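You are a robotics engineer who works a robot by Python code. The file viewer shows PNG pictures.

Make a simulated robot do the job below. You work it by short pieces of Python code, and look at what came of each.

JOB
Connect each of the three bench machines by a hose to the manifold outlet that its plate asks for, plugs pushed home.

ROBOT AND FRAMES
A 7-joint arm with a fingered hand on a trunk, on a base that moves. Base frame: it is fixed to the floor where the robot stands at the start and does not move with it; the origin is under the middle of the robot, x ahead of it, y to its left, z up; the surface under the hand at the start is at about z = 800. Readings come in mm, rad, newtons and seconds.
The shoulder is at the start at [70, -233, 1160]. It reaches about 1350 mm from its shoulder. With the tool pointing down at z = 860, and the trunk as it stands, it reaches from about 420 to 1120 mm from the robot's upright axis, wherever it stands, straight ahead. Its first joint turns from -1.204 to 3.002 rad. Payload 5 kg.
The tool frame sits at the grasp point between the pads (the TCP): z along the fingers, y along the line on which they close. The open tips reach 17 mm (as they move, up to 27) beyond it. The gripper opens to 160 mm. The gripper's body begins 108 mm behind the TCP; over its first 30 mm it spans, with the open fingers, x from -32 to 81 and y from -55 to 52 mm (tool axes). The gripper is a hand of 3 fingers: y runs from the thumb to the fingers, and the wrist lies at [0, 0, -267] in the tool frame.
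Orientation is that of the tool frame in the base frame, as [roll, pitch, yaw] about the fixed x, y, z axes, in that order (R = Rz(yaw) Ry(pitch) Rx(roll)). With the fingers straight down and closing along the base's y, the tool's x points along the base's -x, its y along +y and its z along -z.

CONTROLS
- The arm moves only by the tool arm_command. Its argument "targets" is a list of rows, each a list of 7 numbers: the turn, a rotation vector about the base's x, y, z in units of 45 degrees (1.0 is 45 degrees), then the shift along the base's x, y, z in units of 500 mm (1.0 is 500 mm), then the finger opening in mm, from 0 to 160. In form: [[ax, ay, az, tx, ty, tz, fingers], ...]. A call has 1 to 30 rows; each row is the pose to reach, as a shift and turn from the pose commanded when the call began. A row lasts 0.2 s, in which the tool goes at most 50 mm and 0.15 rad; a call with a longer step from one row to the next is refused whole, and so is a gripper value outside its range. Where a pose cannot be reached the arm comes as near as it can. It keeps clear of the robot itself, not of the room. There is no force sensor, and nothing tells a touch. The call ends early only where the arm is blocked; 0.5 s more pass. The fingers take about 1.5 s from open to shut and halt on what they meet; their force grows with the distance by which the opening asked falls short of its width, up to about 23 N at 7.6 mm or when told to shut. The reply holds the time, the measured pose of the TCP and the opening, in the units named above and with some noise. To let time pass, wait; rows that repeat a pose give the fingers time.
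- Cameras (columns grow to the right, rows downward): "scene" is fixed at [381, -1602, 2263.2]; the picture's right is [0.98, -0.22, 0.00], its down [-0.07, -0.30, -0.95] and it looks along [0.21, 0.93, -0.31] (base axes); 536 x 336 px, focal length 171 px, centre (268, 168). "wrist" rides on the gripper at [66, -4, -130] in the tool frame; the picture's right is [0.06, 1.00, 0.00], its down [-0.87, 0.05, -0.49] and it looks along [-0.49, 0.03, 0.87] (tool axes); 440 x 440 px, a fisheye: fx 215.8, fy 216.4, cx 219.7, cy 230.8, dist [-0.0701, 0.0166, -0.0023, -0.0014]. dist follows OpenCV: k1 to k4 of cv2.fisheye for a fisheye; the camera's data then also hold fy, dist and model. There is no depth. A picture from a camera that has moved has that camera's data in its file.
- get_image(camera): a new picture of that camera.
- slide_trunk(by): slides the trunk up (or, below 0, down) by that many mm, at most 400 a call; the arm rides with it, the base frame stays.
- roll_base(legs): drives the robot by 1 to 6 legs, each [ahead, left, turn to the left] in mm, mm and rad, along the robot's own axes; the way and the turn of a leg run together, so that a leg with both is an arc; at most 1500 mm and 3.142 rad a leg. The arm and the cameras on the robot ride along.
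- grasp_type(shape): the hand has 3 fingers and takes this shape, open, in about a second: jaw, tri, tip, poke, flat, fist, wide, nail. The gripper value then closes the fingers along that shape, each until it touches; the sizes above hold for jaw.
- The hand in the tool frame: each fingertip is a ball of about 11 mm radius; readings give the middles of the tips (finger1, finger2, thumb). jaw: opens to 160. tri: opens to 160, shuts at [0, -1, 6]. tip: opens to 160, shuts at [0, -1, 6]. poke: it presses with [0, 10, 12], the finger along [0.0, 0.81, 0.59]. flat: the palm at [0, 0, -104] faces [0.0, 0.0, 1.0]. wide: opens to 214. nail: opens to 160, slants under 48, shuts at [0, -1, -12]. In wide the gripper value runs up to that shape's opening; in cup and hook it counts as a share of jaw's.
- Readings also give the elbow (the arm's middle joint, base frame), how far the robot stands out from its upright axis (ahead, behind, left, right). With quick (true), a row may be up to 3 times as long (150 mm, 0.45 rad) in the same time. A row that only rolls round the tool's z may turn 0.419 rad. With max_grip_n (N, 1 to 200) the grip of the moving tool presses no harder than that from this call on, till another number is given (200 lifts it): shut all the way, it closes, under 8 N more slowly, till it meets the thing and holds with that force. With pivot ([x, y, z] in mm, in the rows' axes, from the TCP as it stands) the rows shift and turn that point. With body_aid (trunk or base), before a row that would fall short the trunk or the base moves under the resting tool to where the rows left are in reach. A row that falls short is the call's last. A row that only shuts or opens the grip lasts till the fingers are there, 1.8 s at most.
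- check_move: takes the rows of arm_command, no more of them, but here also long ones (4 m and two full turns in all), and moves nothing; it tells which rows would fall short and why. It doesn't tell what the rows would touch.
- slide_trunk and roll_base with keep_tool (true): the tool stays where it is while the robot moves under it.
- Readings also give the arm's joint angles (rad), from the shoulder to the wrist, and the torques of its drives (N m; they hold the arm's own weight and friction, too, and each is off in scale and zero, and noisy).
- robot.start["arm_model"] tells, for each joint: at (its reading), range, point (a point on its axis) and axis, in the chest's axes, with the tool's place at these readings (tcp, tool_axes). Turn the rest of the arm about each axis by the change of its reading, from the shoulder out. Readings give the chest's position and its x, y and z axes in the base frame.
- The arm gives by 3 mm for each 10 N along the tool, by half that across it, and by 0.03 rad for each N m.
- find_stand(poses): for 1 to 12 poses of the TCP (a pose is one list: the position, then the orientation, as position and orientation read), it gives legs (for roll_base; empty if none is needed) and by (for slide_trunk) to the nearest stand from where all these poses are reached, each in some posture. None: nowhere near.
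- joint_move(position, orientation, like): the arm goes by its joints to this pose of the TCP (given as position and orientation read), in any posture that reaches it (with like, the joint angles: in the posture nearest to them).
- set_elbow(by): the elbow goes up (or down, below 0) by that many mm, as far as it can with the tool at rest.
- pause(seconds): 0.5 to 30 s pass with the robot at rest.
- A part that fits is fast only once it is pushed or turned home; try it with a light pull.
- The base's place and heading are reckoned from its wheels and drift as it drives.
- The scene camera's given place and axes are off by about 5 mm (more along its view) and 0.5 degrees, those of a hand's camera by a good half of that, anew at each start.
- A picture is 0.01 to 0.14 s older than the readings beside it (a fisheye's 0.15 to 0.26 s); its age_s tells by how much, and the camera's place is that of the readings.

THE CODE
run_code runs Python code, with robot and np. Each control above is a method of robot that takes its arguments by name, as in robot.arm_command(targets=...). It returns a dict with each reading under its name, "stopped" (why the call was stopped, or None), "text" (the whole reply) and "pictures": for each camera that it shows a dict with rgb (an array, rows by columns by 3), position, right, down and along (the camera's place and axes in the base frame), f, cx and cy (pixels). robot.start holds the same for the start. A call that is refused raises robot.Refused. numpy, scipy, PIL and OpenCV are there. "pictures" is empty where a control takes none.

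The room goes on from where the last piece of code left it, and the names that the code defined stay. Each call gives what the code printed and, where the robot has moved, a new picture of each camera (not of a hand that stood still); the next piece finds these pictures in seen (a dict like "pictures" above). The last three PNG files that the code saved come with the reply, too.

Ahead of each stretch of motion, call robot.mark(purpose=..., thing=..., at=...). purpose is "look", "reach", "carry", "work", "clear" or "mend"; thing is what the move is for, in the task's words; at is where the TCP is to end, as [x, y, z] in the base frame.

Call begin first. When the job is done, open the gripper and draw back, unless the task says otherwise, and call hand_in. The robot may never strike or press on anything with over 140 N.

Request:
begin()

```text
The code runs in /workdir/runs/start0.
time_s: 0.0
position: [795.9, -86.7, 983.5]
orientation: [-3.139, 0.0, 3.141]
grip_width: 159.8
shape: jaw
fingertips: [[14.6, 90.0, 7.3], [-15.5, 89.3, 7.0], [-0.2, -91.6, 4.3]]
joint angles: [2.011, 0.456, -1.838, 1.674, -1.461, 0.377, 1.189]
joint torques: [56.15, -2.57, 12.44, -4.85, 0.54, -0.86, 0.75]
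elbow: [546.9, -449.1, 1372.7]
trunk travel left (down, up): [-550.0, 390.0]
robot x, y, heading: [0.9, 0.6, -0.001]
stands out: [856.0, 280.0, 280.0, 534.0]
chest position: [12.3, 2.8, 1160.6]
chest axes: [[1.0, 0.0, -0.01], [0.0, 1.0, -0.002], [0.01, 0.002, 0.9999]]
at 0 s; pictures: scene, wrist
```

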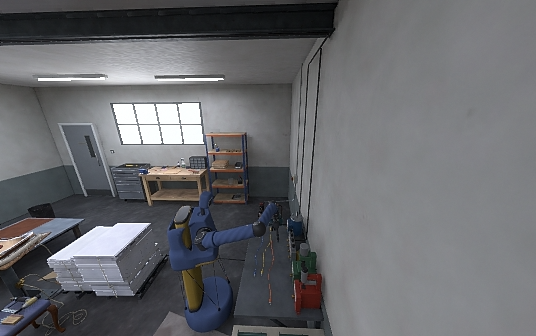

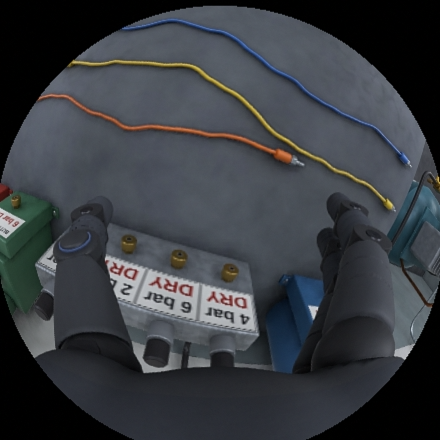

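```python
import numpy as np, cv2, json
from PIL import Image
s=robot.start
print(s.keys())
for k,v in s.items():
    if k not in('pictures','text'): print(k,v)
for c,p in s['pictures'].items():
    print(c,{k:v for k,v in p.items() if k!='rgb'})
def save(img,name,box=None,z=3):
    if box: img=img[box[1]:box[3],box[0]:box[2]]
    im=cv2.resize(img,None,fx=z,fy=z,interpolation=cv2.INTER_CUBIC)
    Image.fromarray(im).save(name)
save(s['pictures']['scene']['rgb'],'a.png',(200,180,360,336),7)
save(s['pictures']['wrist']['rgb'],'b.png',None,3)
```

```text
dict_keys(['stopped', 'text', 'time_s', 'position', 'orientation', 'grip_width', 'shape', 'fingertips', 'joint angles', 'joint torques', 'elbow', 'trunk travel left (down, up)', 'robot x, y, heading', 'stands out', 'chest position', 'chest axes', 'pictures', 'arm_model'])
stopped None
time_s 0.0
position [795.9, -86.7, 983.5]
orientation [-3.139, 0.0, 3.141]
grip_width 159.8
shape jaw
fingertips [[14.6, 90.0, 7.3], [-15.5, 89.3, 7.0], [-0.2, -91.6, 4.3]]
joint angles [2.011, 0.456, -1.838, 1.674, -1.461, 0.377, 1.189]
joint torques [56.15, -2.57, 12.44, -4.85, 0.54, -0.86, 0.75]
elbow [546.9, -449.1, 1372.7]
trunk travel left (down, up) [-550.0, 390.0]
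robot x, y, heading [0.9, 0.6, -0.001]
stands out [856.0, 280.0, 280.0, 534.0]
chest position [12.3, 2.8, 1160.6]
chest axes [[1.0, 0.0, -0.01], [0.0, 1.0, -0.002], [0.01, 0.002, 0.9999]]
arm_model {'at': [2.01149, 0.45483, -1.83713, 1.67447, -1.46171, 0.37612, 1.18822], 'range': [[-1.15192, 2.96706], [-0.40143, 2.56563], [-2.56563, 2.56563], [0.03491, 2.51327], [-1.46608, 1.46608], [-2.00713, 2.00713], [-3.00197, 3.00197]], 'point': [[58.4, -147.6, 0.1], [58.4, -235.6, -0.1], [194.7, -309.7, 65.7], [531.3, -450.0, 217.3], [737.3, -78.1, 193.2], [771.1, -90.8, 106.2], [772.2, -90.6, 51.2]], 'axis': [[0.0, -1.0, -0.002], [0.4355, 0.0018, -0.9002], [0.8087, -0.44, 0.3904], [-0.3161, 0.2345, 0.9193], [0.8557, -0.348, 0.383], [0.3728, 0.9278, 0.0099], [0.0194, 0.0029, -0.9998]], 'slides': [False, False, False, False, False, False, False], 'tcp': [776.3, -90.0, -160.5], 'tool_axes': [[-0.9998, -0.0003, -0.0194], [-0.0004, 1.0, 0.0029], [0.0194, 0.0029, -0.9998]]}
scene {'position': array([  381. , -1602. ,  2263.2]), 'right': array([ 0.9757, -0.2191,  0.    ]), 'down': array([-0.0681, -0.3034, -0.9504]), 'along': array([ 0.2082,  0.9273, -0.311 ]), 'f': 170.7, 'cx': 268.0, 'cy': 168.0, 'age_s': 0.046}
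wrist {'position': array([ 728.8,  -91.3, 1115. ]), 'right': array([-6.20e-02,  9.98e-01, -3.00e-04]), 'down': array([0.8694, 0.0542, 0.491 ]), 'along': array([ 0.4901,  0.0302, -0.8711]), 'f': 215.8, 'cx': 219.7, 'cy': 230.8, 'fy': 216.4, 'dist': array([-0.0701,  0.0166, -0.0023, -0.0014]), 'model': 'fisheye', 'age_s': 0.213}
at 0 s; pictures: a.png, b.png
```

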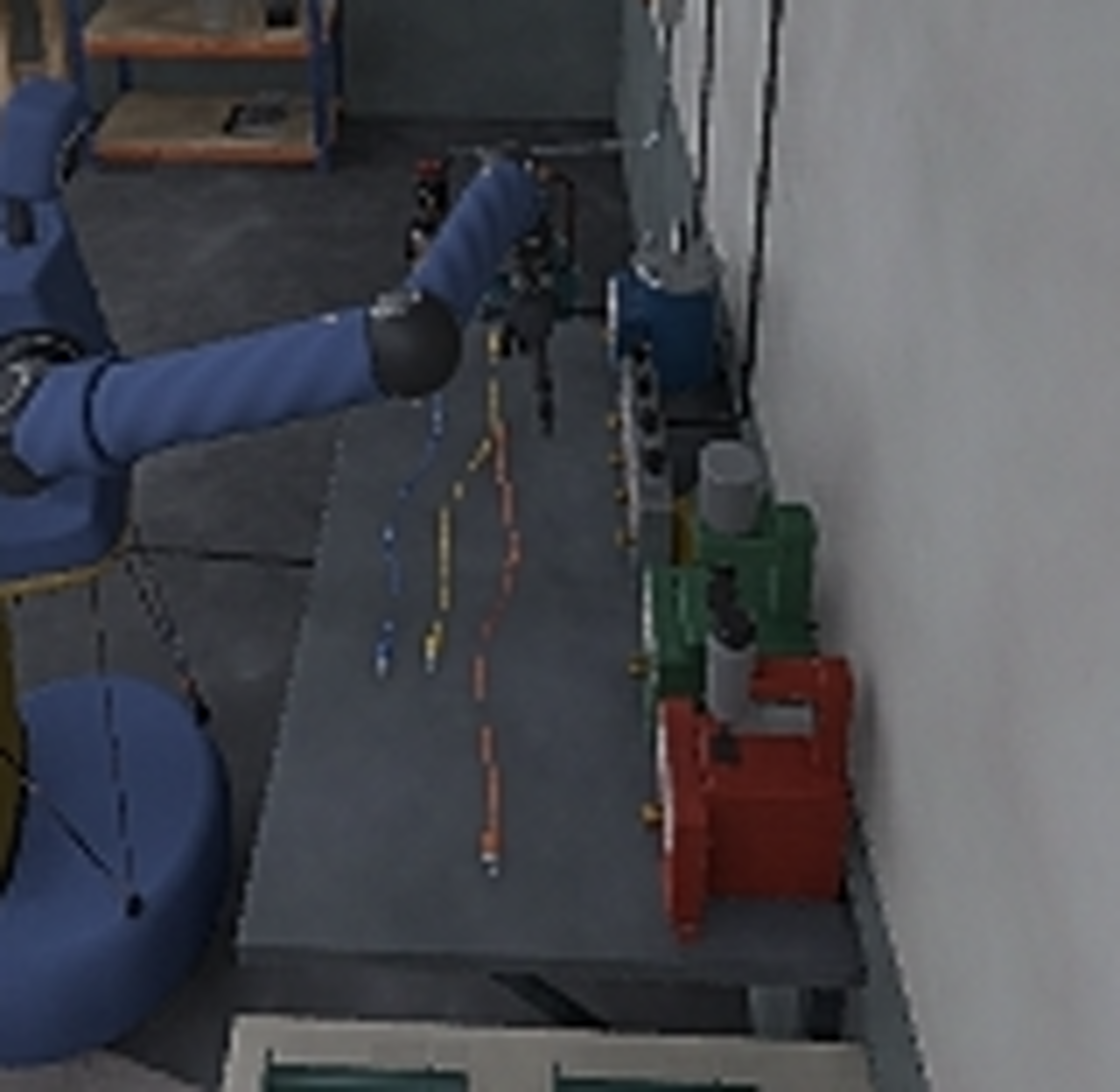

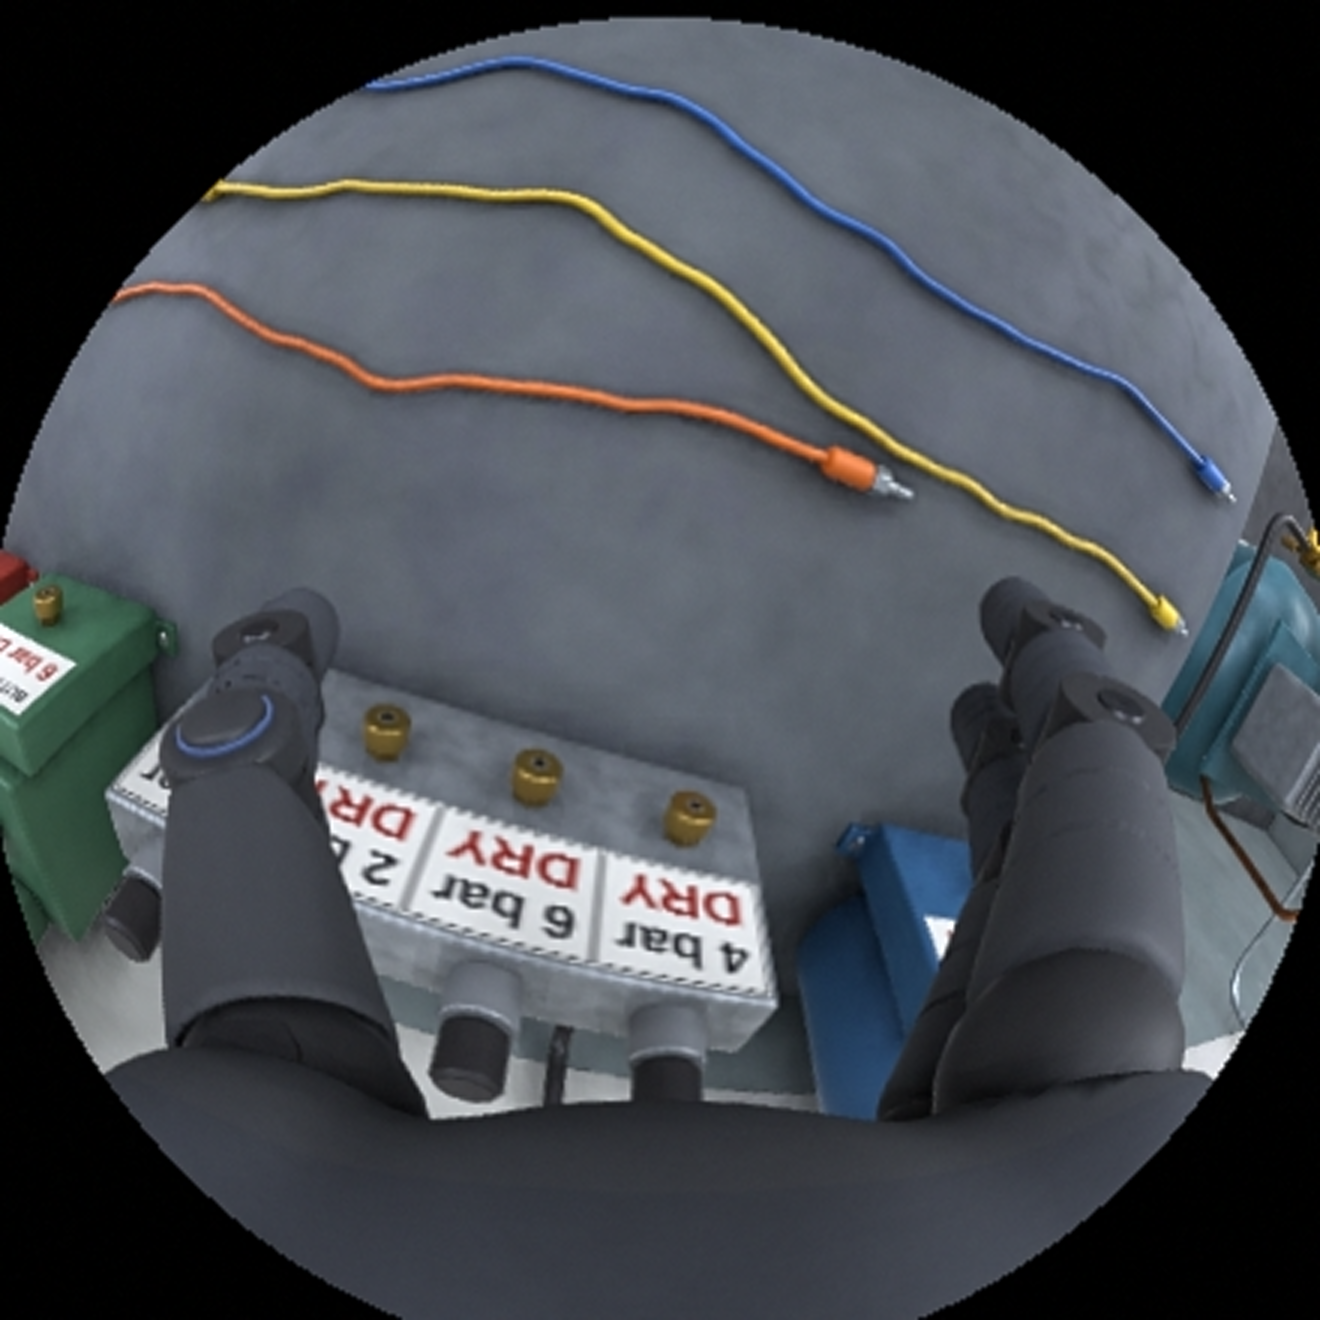

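```python
from scipy.spatial.transform import Rotation as Rot
def ray(p,u,v):
    if p.get('model')=='fisheye':
        x=(u-p['cx'])/p['f']; y=(v-p['cy'])/p['fy']
        td=np.hypot(x,y); k=p['dist']; th=td
        for _ in range(30):
            f=th*(1+k[0]*th**2+k[1]*th**4+k[2]*th**6+k[3]*th**8)-td
            df=1+3*k[0]*th**2+5*k[1]*th**4+7*k[2]*th**6+9*k[3]*th**8
            th-=f/df
        s=np.sin(th)/max(td,1e-9)
        d=x*s*p['right']+y*s*p['down']+np.cos(th)*p['along']
    else:
        d=(u-p['cx'])/p['f']*p['right']+(v-p['cy'])/p['f']*p['down']+p['along']
    return np.array(p['position'],float), d/np.linalg.norm(d)
def proj(p,P):
    P=np.asarray(P,float); Q=P-p['position']
    x=Q@p['right']; y=Q@p['down']; z=Q@p['along']
    if p.get('model')=='fisheye':
        r=np.hypot(x,y); th=np.arctan2(r,z); k=p['dist']
        td=th*(1+k[0]*th**2+k[1]*th**4+k[2]*th**6+k[3]*th**8)
        td=np.where(th>1.4,10,td)
        s=td/np.maximum(r,1e-9)
        return np.stack([p['cx']+p['f']*x*s,p['cy']+p['fy']*y*s],-1)
    return np.stack([p['cx']+p['f']*x/z,p['cy']+p['f']*y/z],-1)
def onz(p,u,v,z):
    o,d=ray(p,u,v); return o+d*(z-o[2])/d[2]
def onx(p,u,v,x):
    o,d=ray(p,u,v); return o+d*(x-o[0])/d[0]
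def tri(obs):
    A=np.zeros((3,3));b=np.zeros(3)
    for p,u,v in obs:
        o,d=ray(p,u,v); M=np.eye(3)-np.outer(d,d); A+=M;b+=M@o
    P=np.linalg.solve(A,b)
    return P,[np.round(proj(p,P)-[u,v],2) for p,u,v in obs]
def grab(cam,n=6):
    ps=[robot.get_image(camera=cam)['pictures'][cam] for _ in range(n)]
    p=dict(ps[-1]); p['rgb']=np.mean([q['rgb'].astype(float) for q in ps],0).round().astype(np.uint8)
    for k in('position','right','down','along'): p[k]=np.mean([q[k] for q in ps],0)
    p['sd']=np.std([q['position'] for q in ps],0)
    return p
def plane(p,O,U,V,nu,nv):
    a,b=np.meshgrid(np.arange(nu),np.arange(nv))
    P=np.asarray(O)+a[...,None]*np.asarray(U)+b[...,None]*np.asarray(V)
    uv=proj(p,P).astype(np.float32)
    return cv2.remap(p['rgb'],uv[...,0],uv[...,1],cv2.INTER_CUBIC)
def top(p,z,x0,x1,y0,y1,s=1.0,step=50):
    # x up, y left
    im=plane(p,[x1,y1,z],[0,-1/s,0],[-1/s,0,0],int((y1-y0)*s),int((x1-x0)*s)).copy()
    for x in np.arange(np.ceil(x0/step)*step,x1,step):
        r=int((x1-x)*s); cv2.line(im,(0,r),(12,r),(255,255,0),1); cv2.putText(im,str(int(x)),(14,r+4),0,0.4,(255,255,0),1)
        for y in np.arange(np.ceil(y0/step)*step,y1,step):
            cv2.circle(im,(int((y1-y)*s),r),1,(255,255,0),-1)
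    for y in np.arange(np.ceil(y0/step)*step,y1,step):
        c=int((y1-y)*s); cv2.line(im,(c,0),(c,12),(255,255,0),1); cv2.putText(im,str(int(y)),(c-14,25),0,0.4,(255,255,0),1)
    return im
def put(im,name): Image.fromarray(im).save(name)
S0=grab('scene',10); W0=grab('wrist',6)
print(W0['position'],W0['sd'],S0['position'],S0['sd'])
put(top(W0,805,350,1200,-800,600,1.0,100),'a.png')
put(top(S0,805,350,1300,-900,600,1.0,100),'b.png')
save(S0['rgb'],'c.png',(230,195,335,325),10)
```

```text
[ 728.8  -91.3 1115. ] [1.13686838e-13 0.00000000e+00 0.00000000e+00] [  381.  -1602.   2263.2] [0.00000000e+00 0.00000000e+00 4.54747351e-13]
at 0 s; pictures: a.png, b.png, c.png
```

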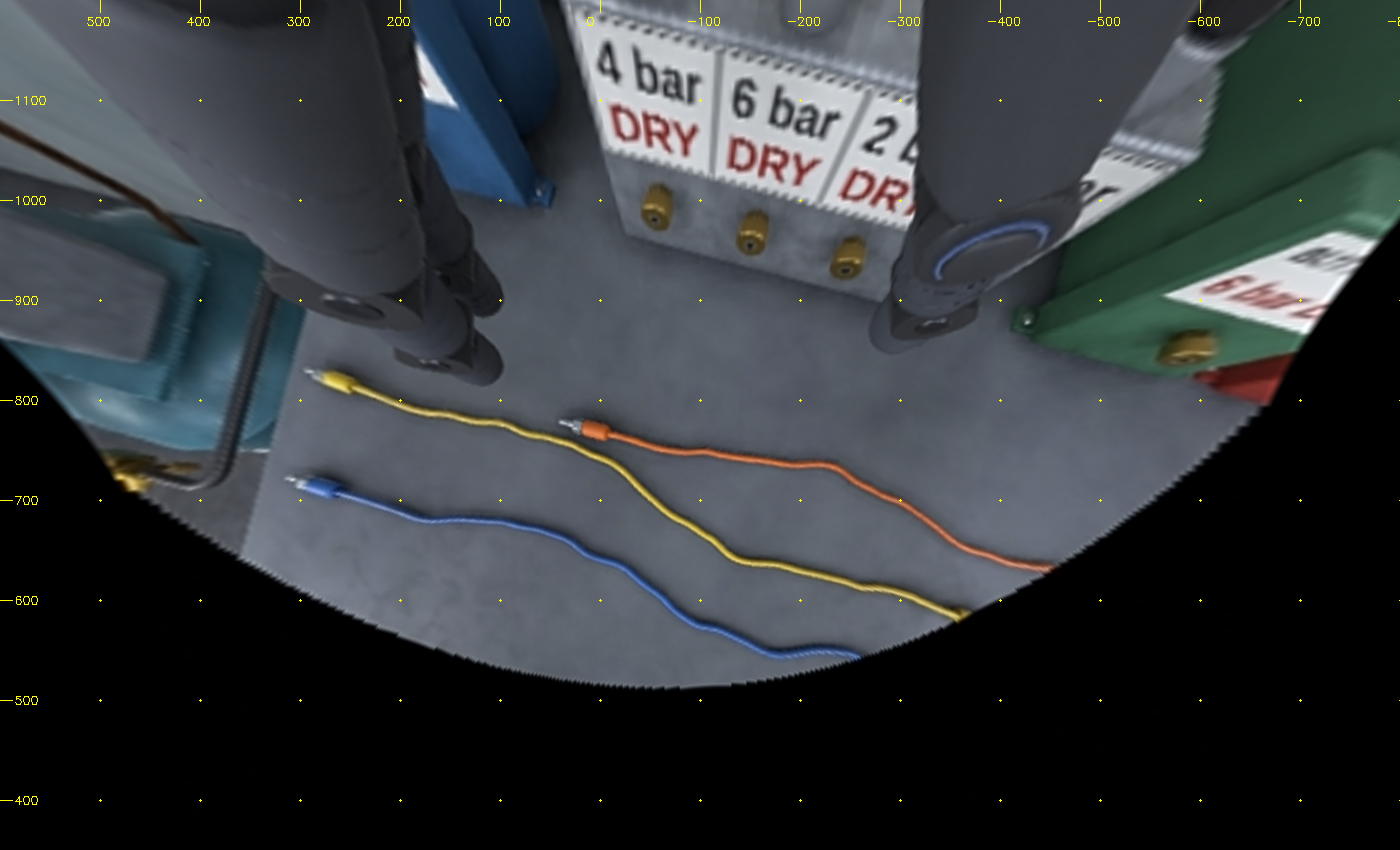

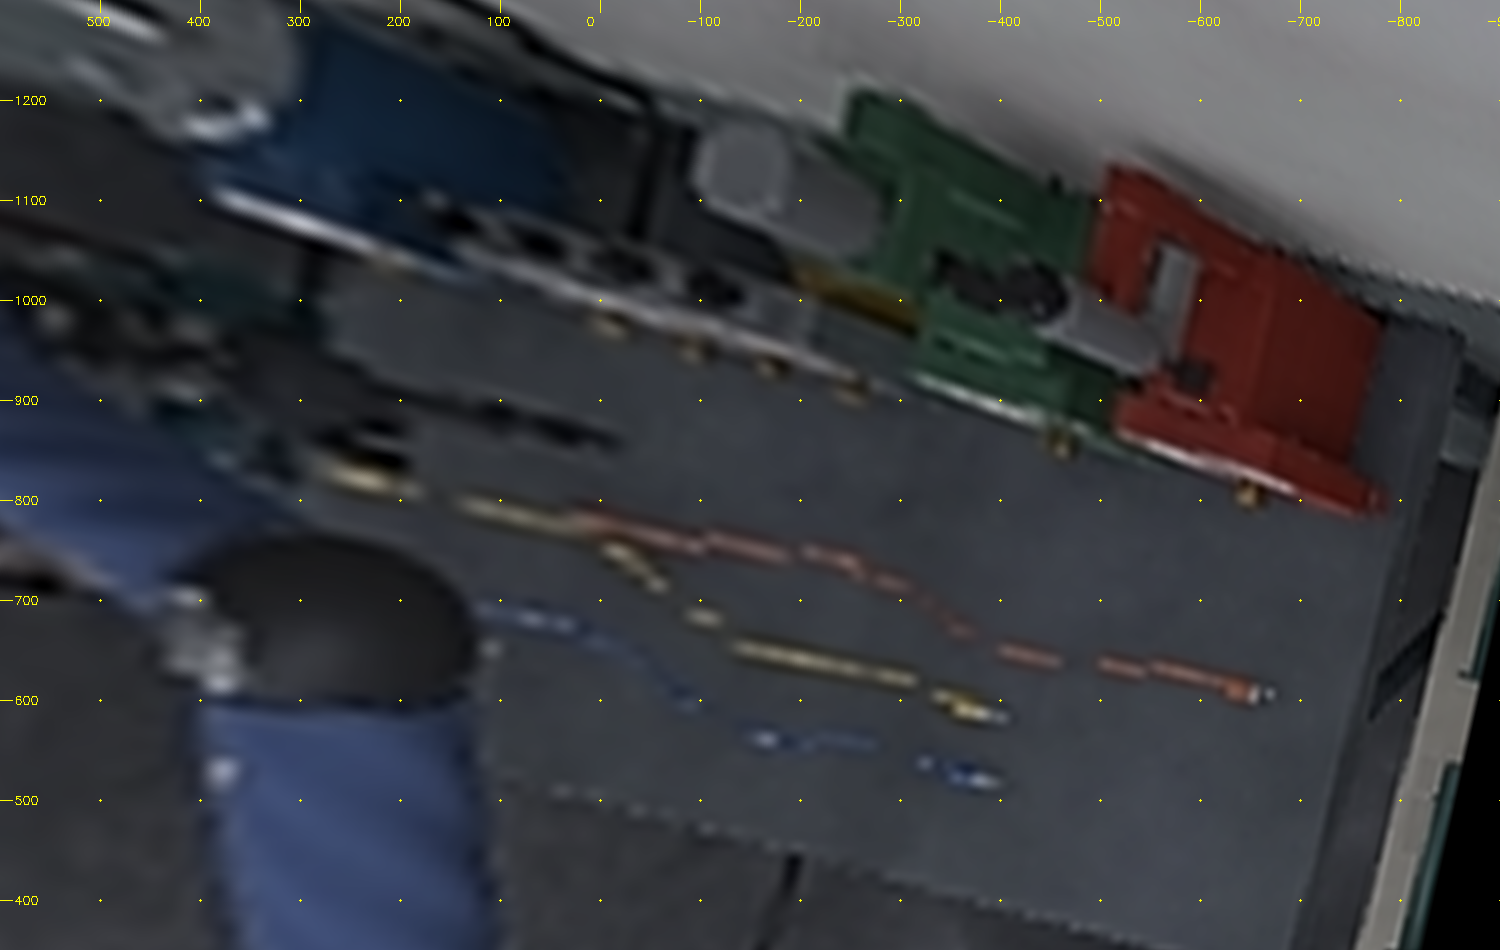

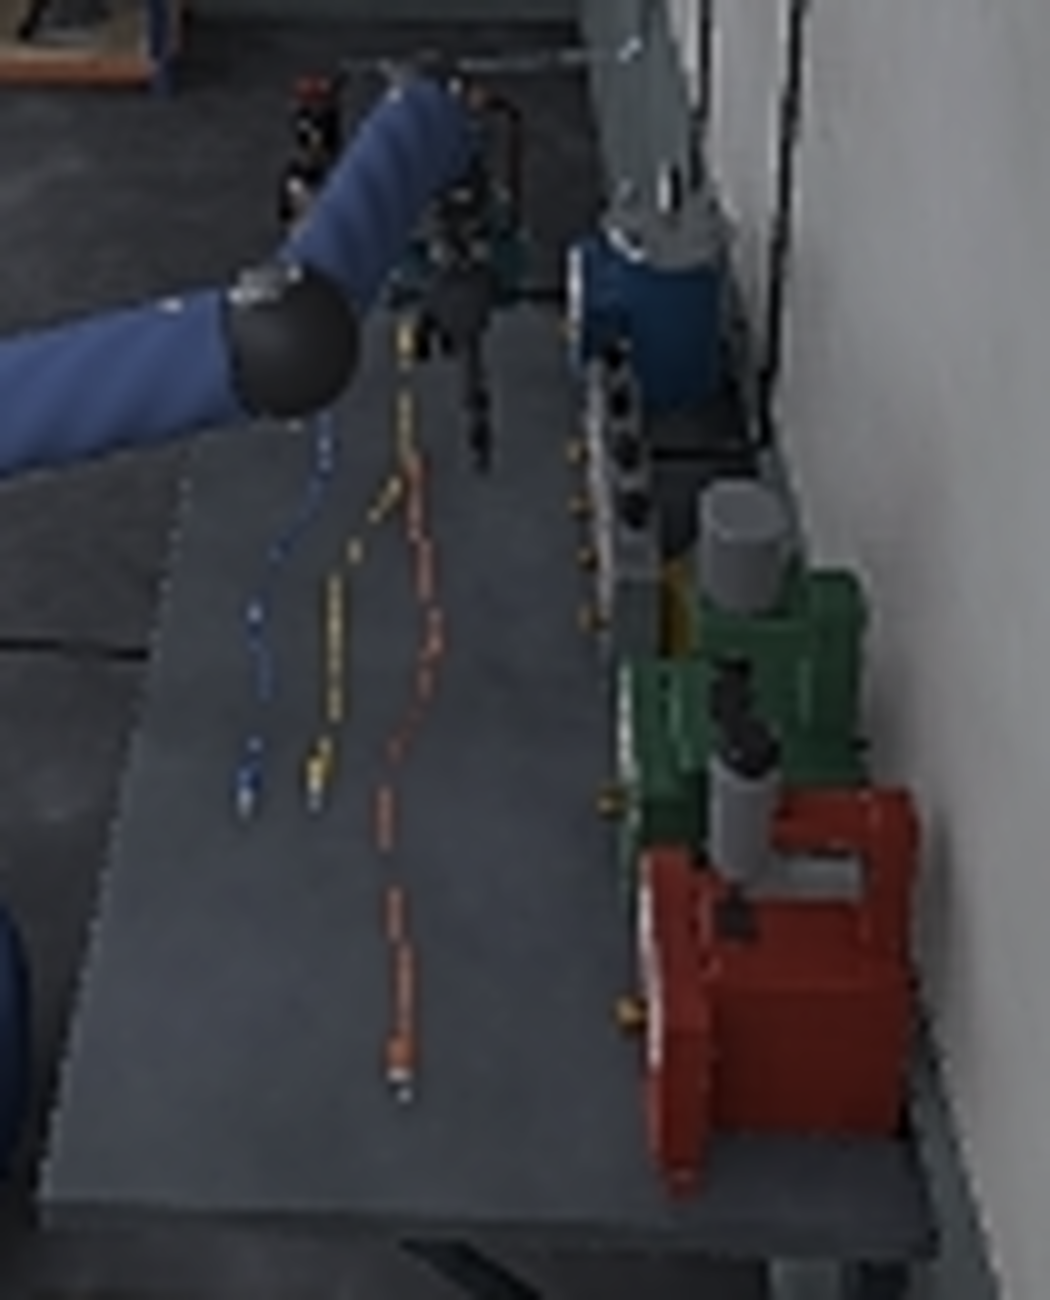

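```python
def zoom(p,cx,cy,r,z,name=None,pts=None,gain=1.0,tick=5):
    # zoom about pixel (cx,cy); ticks give original pixel coordinates
    n=int(2*r*z); a,b=np.meshgrid(np.arange(n),np.arange(n))
    U=(cx-r+a/z).astype(np.float32); V=(cy-r+b/z).astype(np.float32)
    im=cv2.remap(p['rgb'],U,V,cv2.INTER_CUBIC)
    im=np.clip(255*(im/255.)**(1/gain),0,255).astype(np.uint8).copy()
    for u in range(int(np.ceil((cx-r)/tick)*tick),int(cx+r),tick):
        c=int((u-cx+r)*z); cv2.line(im,(c,0),(c,8),(255,255,0),1); cv2.putText(im,str(u),(c-12,20),0,0.38,(255,255,0),1)
    for v in range(int(np.ceil((cy-r)/tick)*tick),int(cy+r),tick):
        c=int((v-cy+r)*z); cv2.line(im,(0,c),(8,c),(255,255,0),1); cv2.putText(im,str(v),(10,c+4),0,0.38,(255,255,0),1)
    if pts is not None:
        for u,v in np.reshape(pts,(-1,2)):
            cv2.circle(im,(int(round((u-cx+r)*z)),int(round((v-cy+r)*z))),1,(0,255,0),-1)
    if name: put(im,name)
    return im
put(top(W0,809,745,800,-35,55,12,10),'a.png')
put(np.hstack([zoom(W0,128,243,15,15),zoom(W0,178,258,15,15),zoom(W0,230,272,15,15)]),'b.png')
put(np.hstack([zoom(S0,290,250,15,22,gain=1.5),zoom(S0,291,285,15,22,gain=1.5)]),'c.png')
```

```text
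at 0 s; pictures: a.png, b.png, c.png
```

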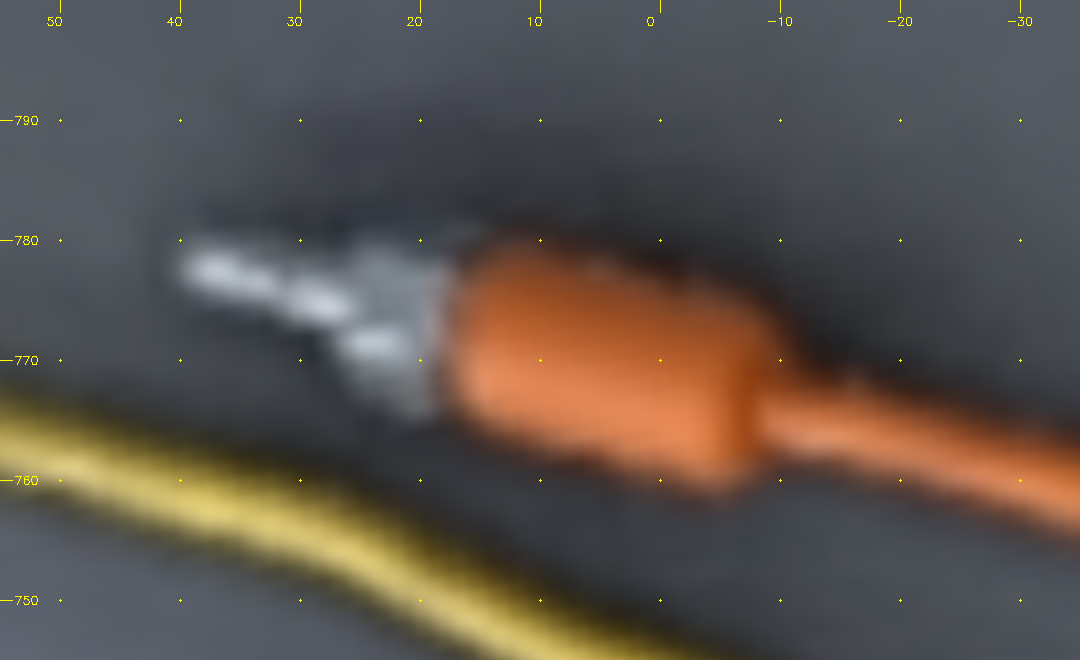

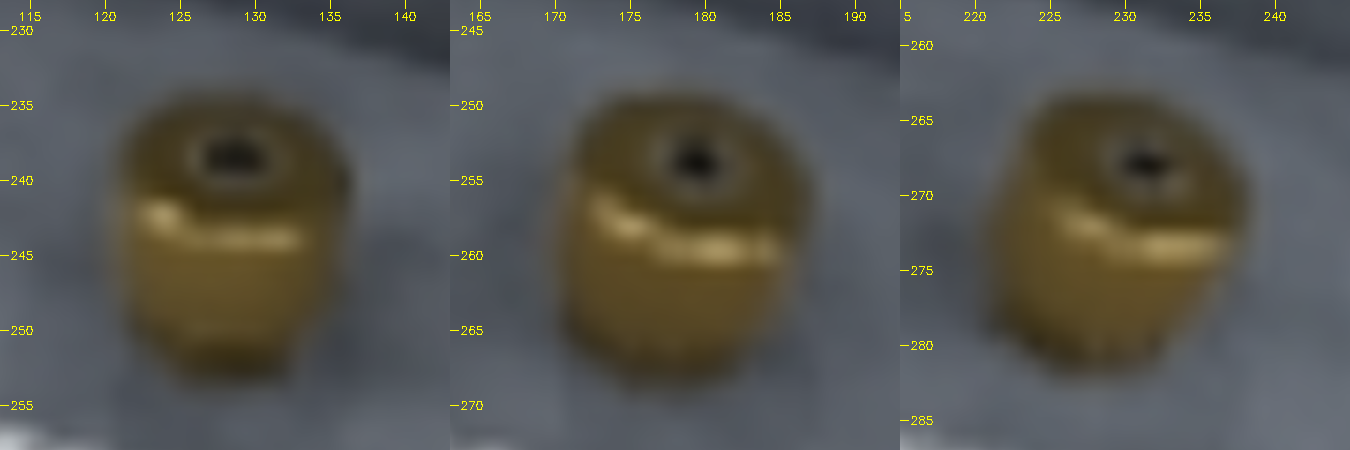

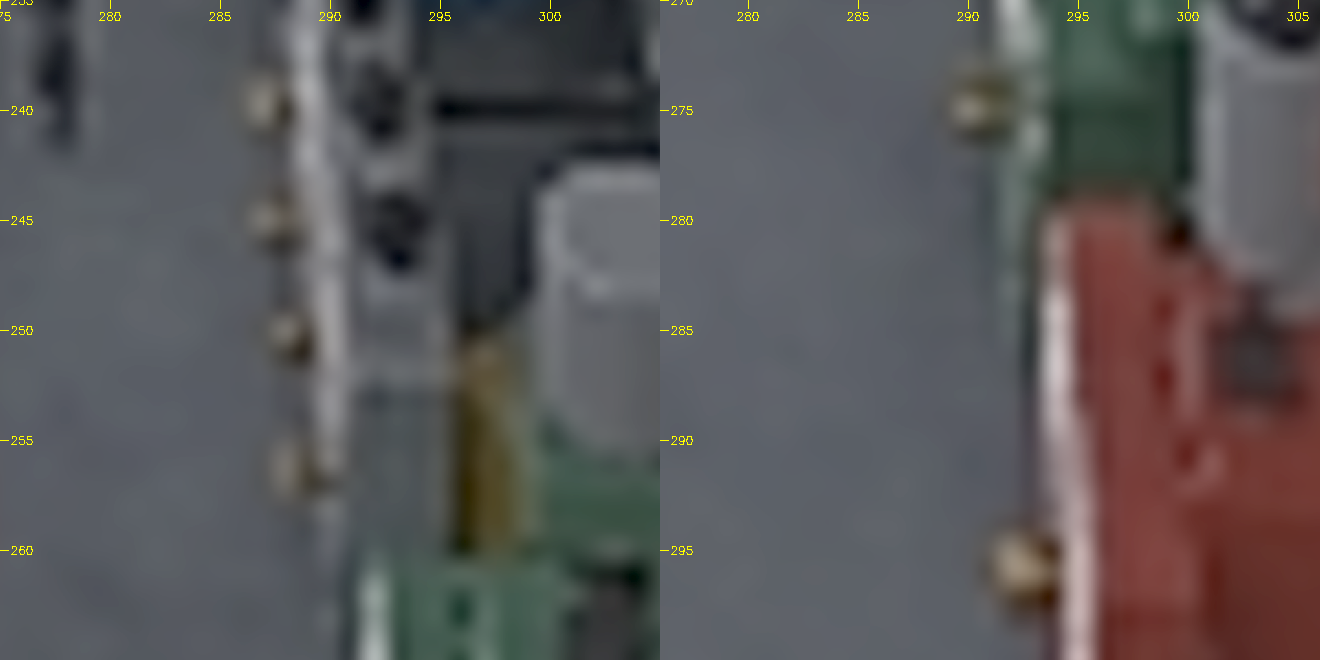

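```python
for w,sx in [((231.4,268.0),(286.3,239.7)),((179.4,253.9),(286.6,245)),((128.6,238.5),(287.2,250.3))]:
    print(tri([(W0,*w),(S0,*sx)]))
print(tri([(W0,15.5,197.5),(S0,289.3,274.7)]))
for z in(850,860): print(onz(S0,291,295.7,z),onz(S0,287.5,256.5,z))
# plug orange left
print(onz(W0,283.5,156,809))
A=onz(W0,231.4,268,855);B=onz(W0,128.6,238.5,855);print(A,B,np.degrees(np.arctan2(*(A-B)[:2])))
for uv in [(269.9,300.3),(254.5,272.8),(261.6,272.0)]: print(onz(S0,*uv,809))
def Rtool(yaw,tilt=0):
    # yaw (deg): heading of the tool's -x (plug direction); tilt (deg): fingers lean toward that heading
    return Rot.from_euler('z',yaw,degrees=True)*Rot.from_euler('y',-tilt,degrees=True)*Rot.from_matrix(np.diag([-1,1,-1.]))
print(Rtool(0,20).as_matrix())
r=robot.check_move(targets=[[0,0,-100/45,(610-796)/500,(-640+87)/500,(830-983)/500,60]])
print(r['text'])
```

```text
(array([945.05881864, -59.03964979, 850.63535195]), [array([0.21, 0.75]), array([-0.07,  0.1 ])])
(array([ 921.42019251, -140.6097591 ,  852.36254856]), [array([0.1 , 0.55]), array([-0.06,  0.06])])
(array([ 899.75353811, -219.96696786,  855.9435892 ]), [array([0.21, 1.78]), array([-0.2 ,  0.17])])
(array([ 824.66977354, -499.8759844 ,  858.08842562]), [array([0.02, 1.15]), array([-0.24,  0.12])])
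[ 780.23934583 -674.4146561   850.        ] [ 880.97318715 -292.1271575   850.        ]
[ 777.41427262 -680.97837917  860.        ] [ 877.43530725 -301.39600015  860.        ]
[769.79684851   4.90944082 809.        ]
[939.99996823 -60.03372112 855.        ] [ 897.15445377 -220.22730063  855.        ] 14.97389233367007
[ 611.81662207 -644.59365744  809.        ]
[ 526.05759672 -369.11609546  809.        ]
[ 593.61166221 -375.51261245  809.        ]
[[-0.93969262  0.          0.34202014]
 [ 0.          1.          0.        ]
 [-0.34202014  0.         -0.93969262]]
every row is in reach
fingertips at the last pose, as now bent (base frame): [[700.0, -641.0, 825.0], [695.0, -670.0, 825.0], [518.0, -624.0, 827.0]]
at 0 s; pictures: scene, wrist
```

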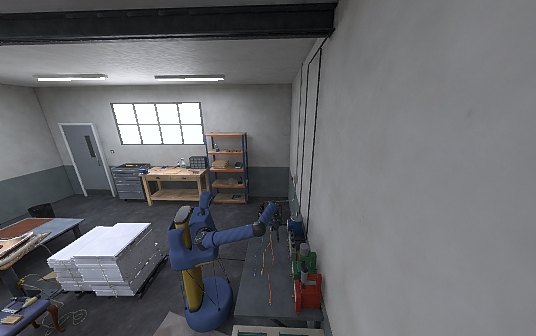

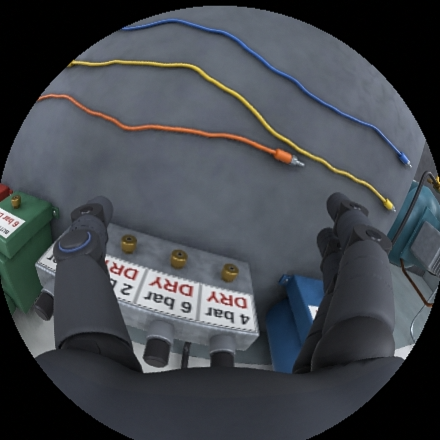

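```python
from scipy.spatial.transform import Slerp
from scipy.interpolate import PchipInterpolator
A0=-15.0
def bench(n,u,z,a=None):
    a=np.radians(A0 if a is None else a); return np.array([n*np.cos(a)-u*np.sin(a),n*np.sin(a)+u*np.cos(a),z])
def tob(P,a=None):
    a=np.radians(A0 if a is None else a); return np.array([P[0]*np.cos(a)+P[1]*np.sin(a),-P[0]*np.sin(a)+P[1]*np.cos(a),P[2]])
cmd=dict(p=np.array([795.9,-86.7,983.5]),yaw=0.0,tilt=0.0,g=160.0)
last=robot.start
def rows_for(way,vmax=42,wmax=7.5,ease=True,nmin=1):
    # way: list of (p,yaw,tilt,g); smooth path from the commanded pose
    K=[np.r_[cmd['p'],cmd['yaw'],cmd['tilt'],cmd['g']]]+[np.r_[np.asarray(w[0],float),w[1],w[2],w[3]] for w in way]
    K=np.array(K); D=np.diff(K,axis=0)
    L=np.maximum(np.maximum(np.linalg.norm(D[:,:3],axis=1)/vmax,np.hypot(D[:,3],D[:,4])/wmax),1e-3)
    T=np.r_[0,np.cumsum(L)]
    f=PchipInterpolator(T,K) if len(K)>2 else (lambda t:K[0]+np.outer(t/T[-1],K[1]-K[0]))
    n=max(nmin,int(np.ceil(T[-1]))+(2 if ease and T[-1]>1.5 else 0))
    R0=Rtool(cmd['yaw'],cmd['tilt'])
    while True:
        w=np.ones(n)
        if ease and n>=4: w[0]=.45;w[-1]=.3;w[-2]=.7
        t=np.cumsum(w)/w.sum()*T[-1]; Q=f(t)
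        Rs=[R0]+[Rtool(q[3],q[4]) for q in Q]
        dp=np.linalg.norm(np.diff(np.vstack([K[0,:3],Q[:,:3]]),axis=0),axis=1).max()
        dr=max((Rs[i+1]*Rs[i].inv()).magnitude() for i in range(n))
        if dp<49 and dr<0.147: break
        n+=1
    rows=[list(np.r_[(R*R0.inv()).as_rotvec()/(np.pi/4),(q[:3]-cmd['p'])/500,np.clip(q[5],0,160)]) for R,q in zip(Rs[1:],Q)]
    return [[float(x) for x in r] for r in rows],Q
def pose(r): return np.array(r['position']),Rot.from_euler('xyz',r['orientation'])
def report(r):
    p,R=pose(r); e=(R*Rtool(cmd['yaw'],cmd['tilt']).inv()).as_rotvec(degrees=True)
    print('t',r['time_s'],'stopped',r['stopped'],'pos',p,'err',np.round(p-cmd['p'],1),'rot err',np.round(e,2),'grip',r['grip_width'])
    print(' tips',r['fingertips'],'q',r['joint angles'],'tau',r['joint torques'],'elbow',r['elbow'])
def go(way,hold=0,quiet=False,**kw):
    global last
    extra={k:kw.pop(k) for k in list(kw) if k in('max_grip_n','body_aid')}
    rows,Q=rows_for(way,**kw); rows+= [rows[-1]]*hold
    assert len(rows)<=30,len(rows)
    r=robot.arm_command(targets=rows,**extra); last=r
    q=Q[-1]; cmd.update(p=q[:3].copy(),yaw=q[3],tilt=q[4],g=q[5])
    if r['stopped']: print('STOPPED',r['text'])
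    if not quiet: report(r)
    return r
def chk(way,**kw):
    rows,Q=rows_for(way,**kw); print(len(rows),robot.check_move(targets=rows)['text'].split('\n')[0:3])
robot.mark(purpose='reach',thing='orange hose, right plug',at=[612,-645,817])
r=go([(bench(775,-165,975),-20,0,160)])
W1=grab('wrist',4)
save(W1['rgb'][::-1,::-1],'a.png',None,3)
```

```text
t 2.8 stopped None pos [ 703.5 -360.2  974.9] err [-2.4 -0.2 -0.1] rot err [-0.2  -0.11  0.26] grip 159.9
 tips [[14.7, 90.3, 5.8], [-15.4, 89.8, 6.7], [-0.2, -91.6, 4.3]] q [2.311, 0.869, -2.22, 1.951, -1.354, 0.389, 1.319] tau [40.81, -22.32, 13.37, -6.39, 0.6, -0.98, 0.67] elbow [371.5, -642.8, 1400.7]
at 3 s; pictures: scene, wrist, a.png
```

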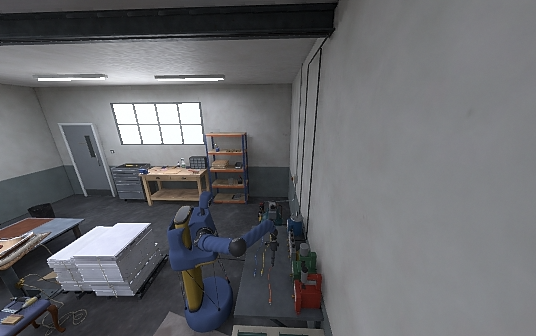

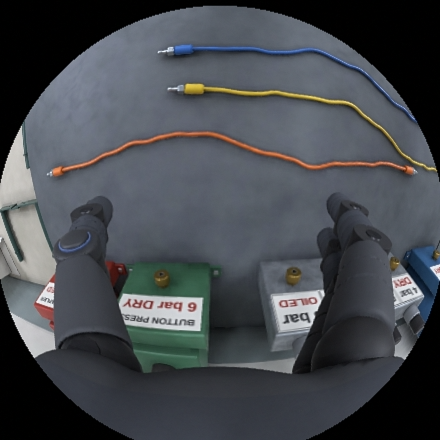

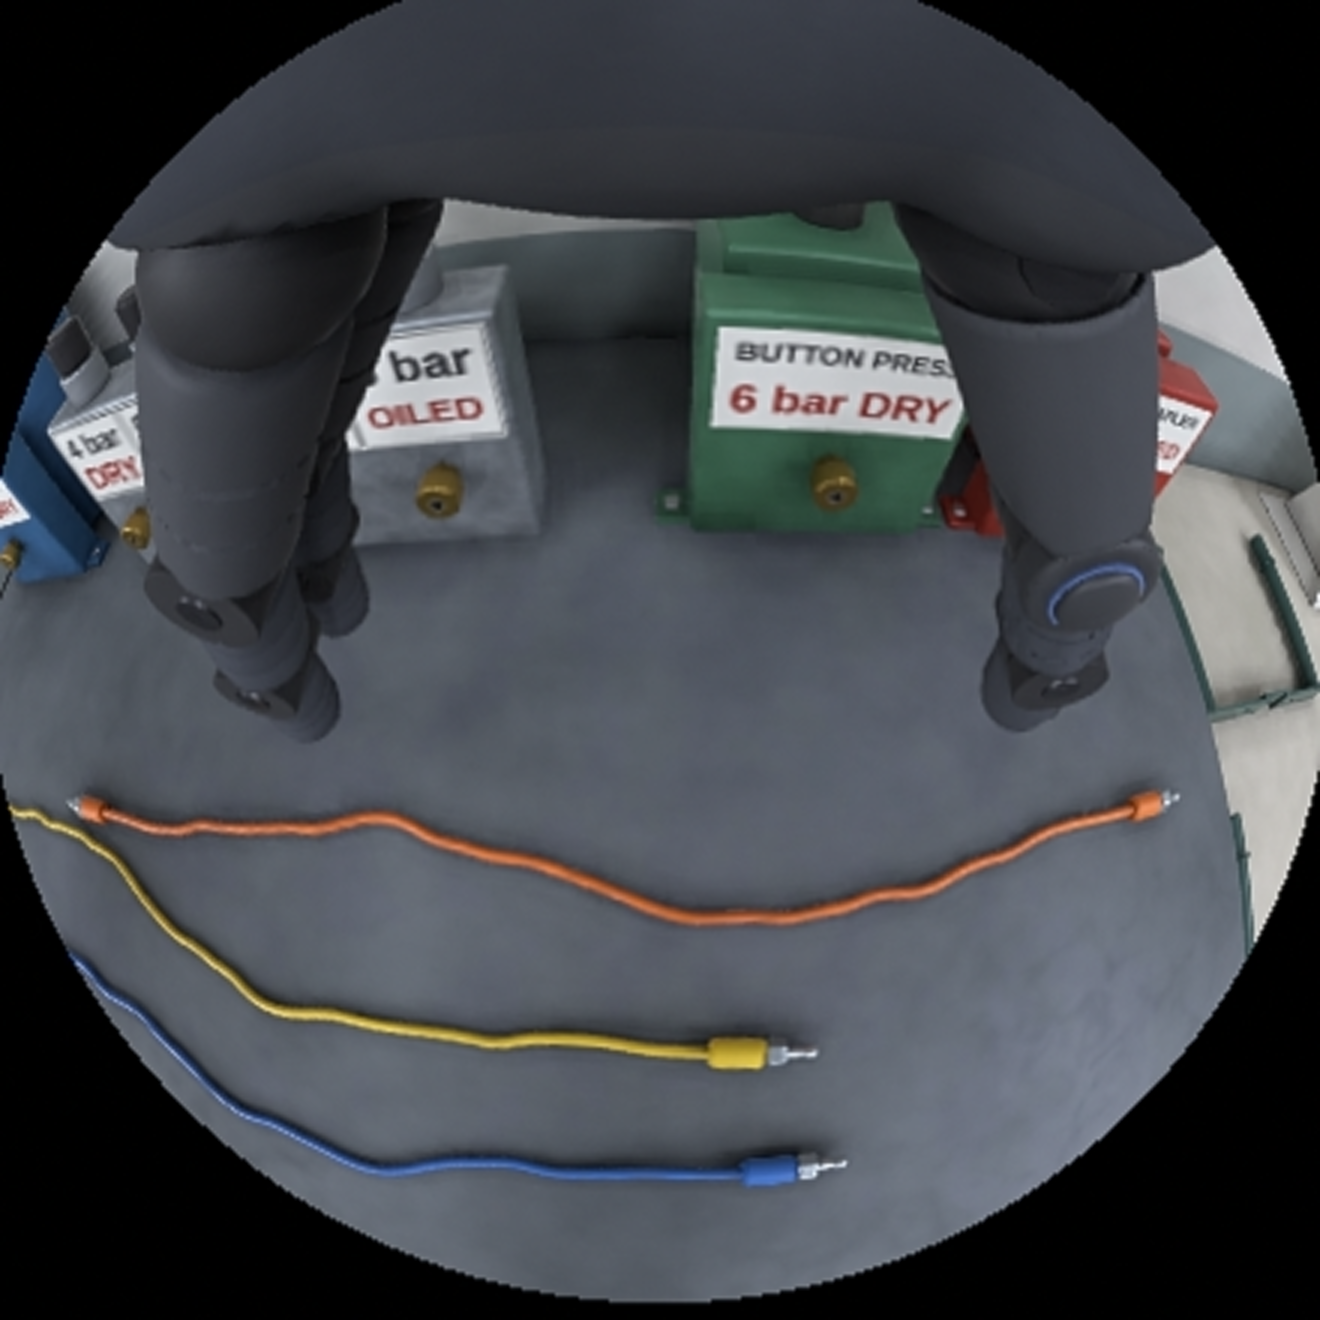

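```python
put(np.hstack([zoom(W1,194,88,24,14),zoom(W1,184,50,24,14)]),'a.png')
put(np.hstack([zoom(W1,58,171,15,15),zoom(W1,409,170,15,15),zoom(W0,287,157,22,225/22)]),'b.png')
put(np.hstack([zoom(W1,161,277,14,12),zoom(W1,293,276,14,12),zoom(W1,394,263,14,12),zoom(W0,16,201,14,12)]),'c.png')
```

```text
at 3 s; pictures: a.png, b.png, c.png
```

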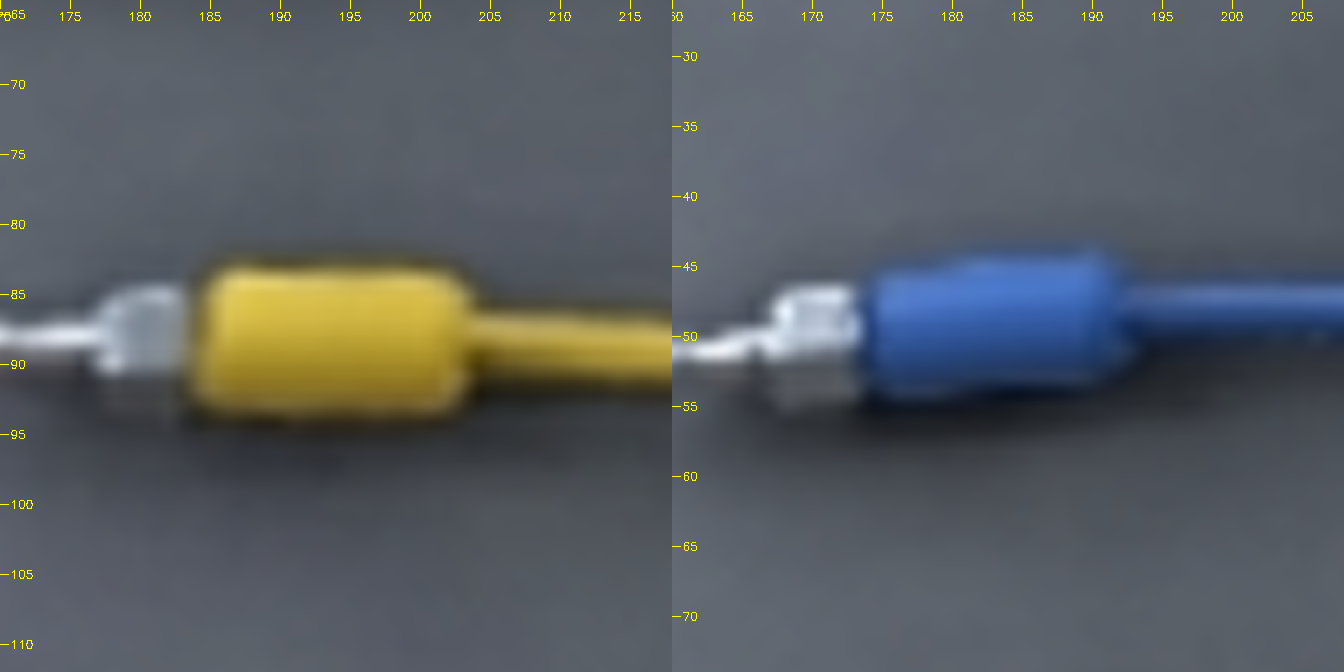

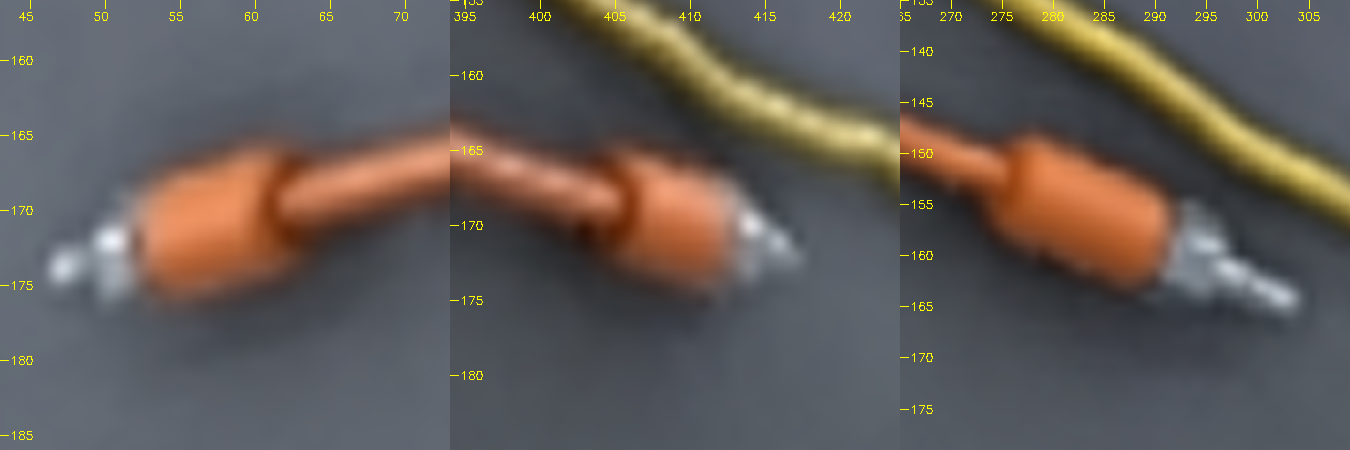

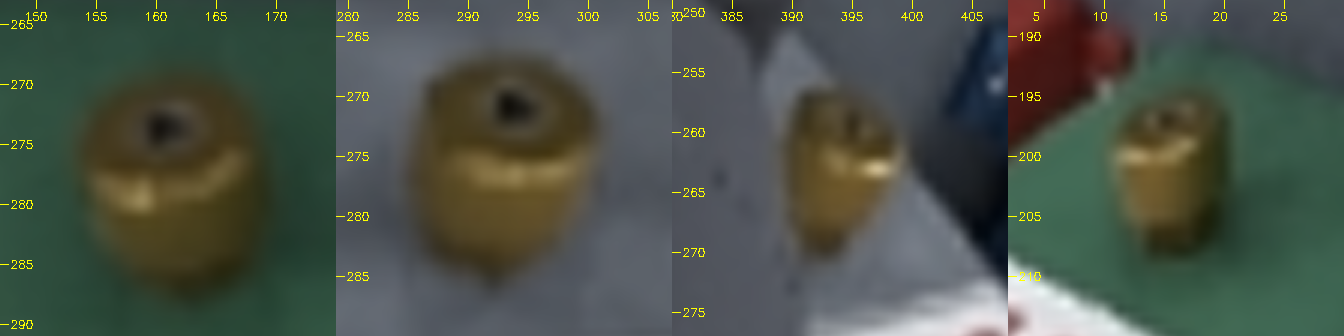

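```python
for nm,o in dict(green=[(W1,160.6,273.6),(W0,15.1,197.0)],o1=[(W1,395,259.5),(W0,231.4,268)],plugrear=[(W1,404.5,168.7),(W0,275.5,152.7)],plugtip=[(W1,417.3,172.5),(W0,304,164.7)]).items():
    P,e=tri(o); print(nm,P.round(1),tob(P).round(1),e)
print('o4',tob(onz(W1,293.6,270.7,853)))
for z in(809,):
    a=onz(W1,61.8,169.4,z);b=onz(W1,46,174.2,z);print(a,b,np.linalg.norm(a-b),np.degrees(np.arctan2(*(b-a)[1::-1])))
    a=onz(W1,203.3,88.3,z);b=onz(W1,184,88.3,z);c=onz(W1,177,88.3,z);d=onz(W1,167,88.3,z);print(a,[np.linalg.norm(a-x) for x in(b,c,d)],np.linalg.norm(onz(W1,194,83,z)-onz(W1,194,93.6,z)))
chk([(bench(750,-400,935),-45,0,120),([614,-640,860],-100,0,50),([614,-640,818],-100,0,50)])
r=go([(bench(750,-385,935),-42,0,150)])
W2=grab('wrist',4)
save(W2['rgb'][::-1,::-1],'a.png',None,3)
```

```text
green [ 818.1 -489.2  864.4] [ 916.8 -260.8  864.4] [array([-0.03,  0.43]), array([ 0.13, -0.31])]
o1 [930.5 -61.5 866.9] [914.7 181.4 866.9] [array([ 0.01, -0.07]), array([-0.03,  0.09])]
plugrear [765.8  -9.4 814.2] [742.1 189.2 814.2] [array([-0.  ,  0.05]), array([ 0.02, -0.05])]
plugtip [776.7  35.6 819.2] [741.  235.5 819.2] [array([ 0.02, -0.09]), array([-0.06,  0.12])]
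o4 [925.68596668 -51.04116619 853.        ]
[ 603.12541655 -622.74052047  809.        ] [ 590.65919406 -671.05279364  809.        ] 49.89471356559855 -104.46866970006909
[ 586.06806204 -349.54664221  809.        ] [np.float64(26.103383585041584), np.float64(35.789386405710786), np.float64(49.91147028601007)] 16.330647499681525
19 ['every row is in reach', 'fingertips at the last pose, as now bent (base frame): [[704.0, -641.0, 814.0], [699.0, -671.0, 814.0], [522.0, -624.0, 815.0]]']
t 4.9 stopped None pos [ 623.2 -567.1  936.1] err [-1.6 -1.1  1.1] rot err [-0.1  -0.06  0.08] grip 150.9
 tips [[14.5, 86.0, 6.8], [-14.6, 86.1, 6.6], [0.3, -87.4, 4.7]] q [2.519, 1.208, -2.459, 1.946, -1.477, 0.274, 1.344] tau [30.07, -43.17, 15.19, -2.79, 0.49, -0.94, 0.83] elbow [227.0, -752.8, 1324.0]
at 5 s; pictures: scene, wrist, a.png
```

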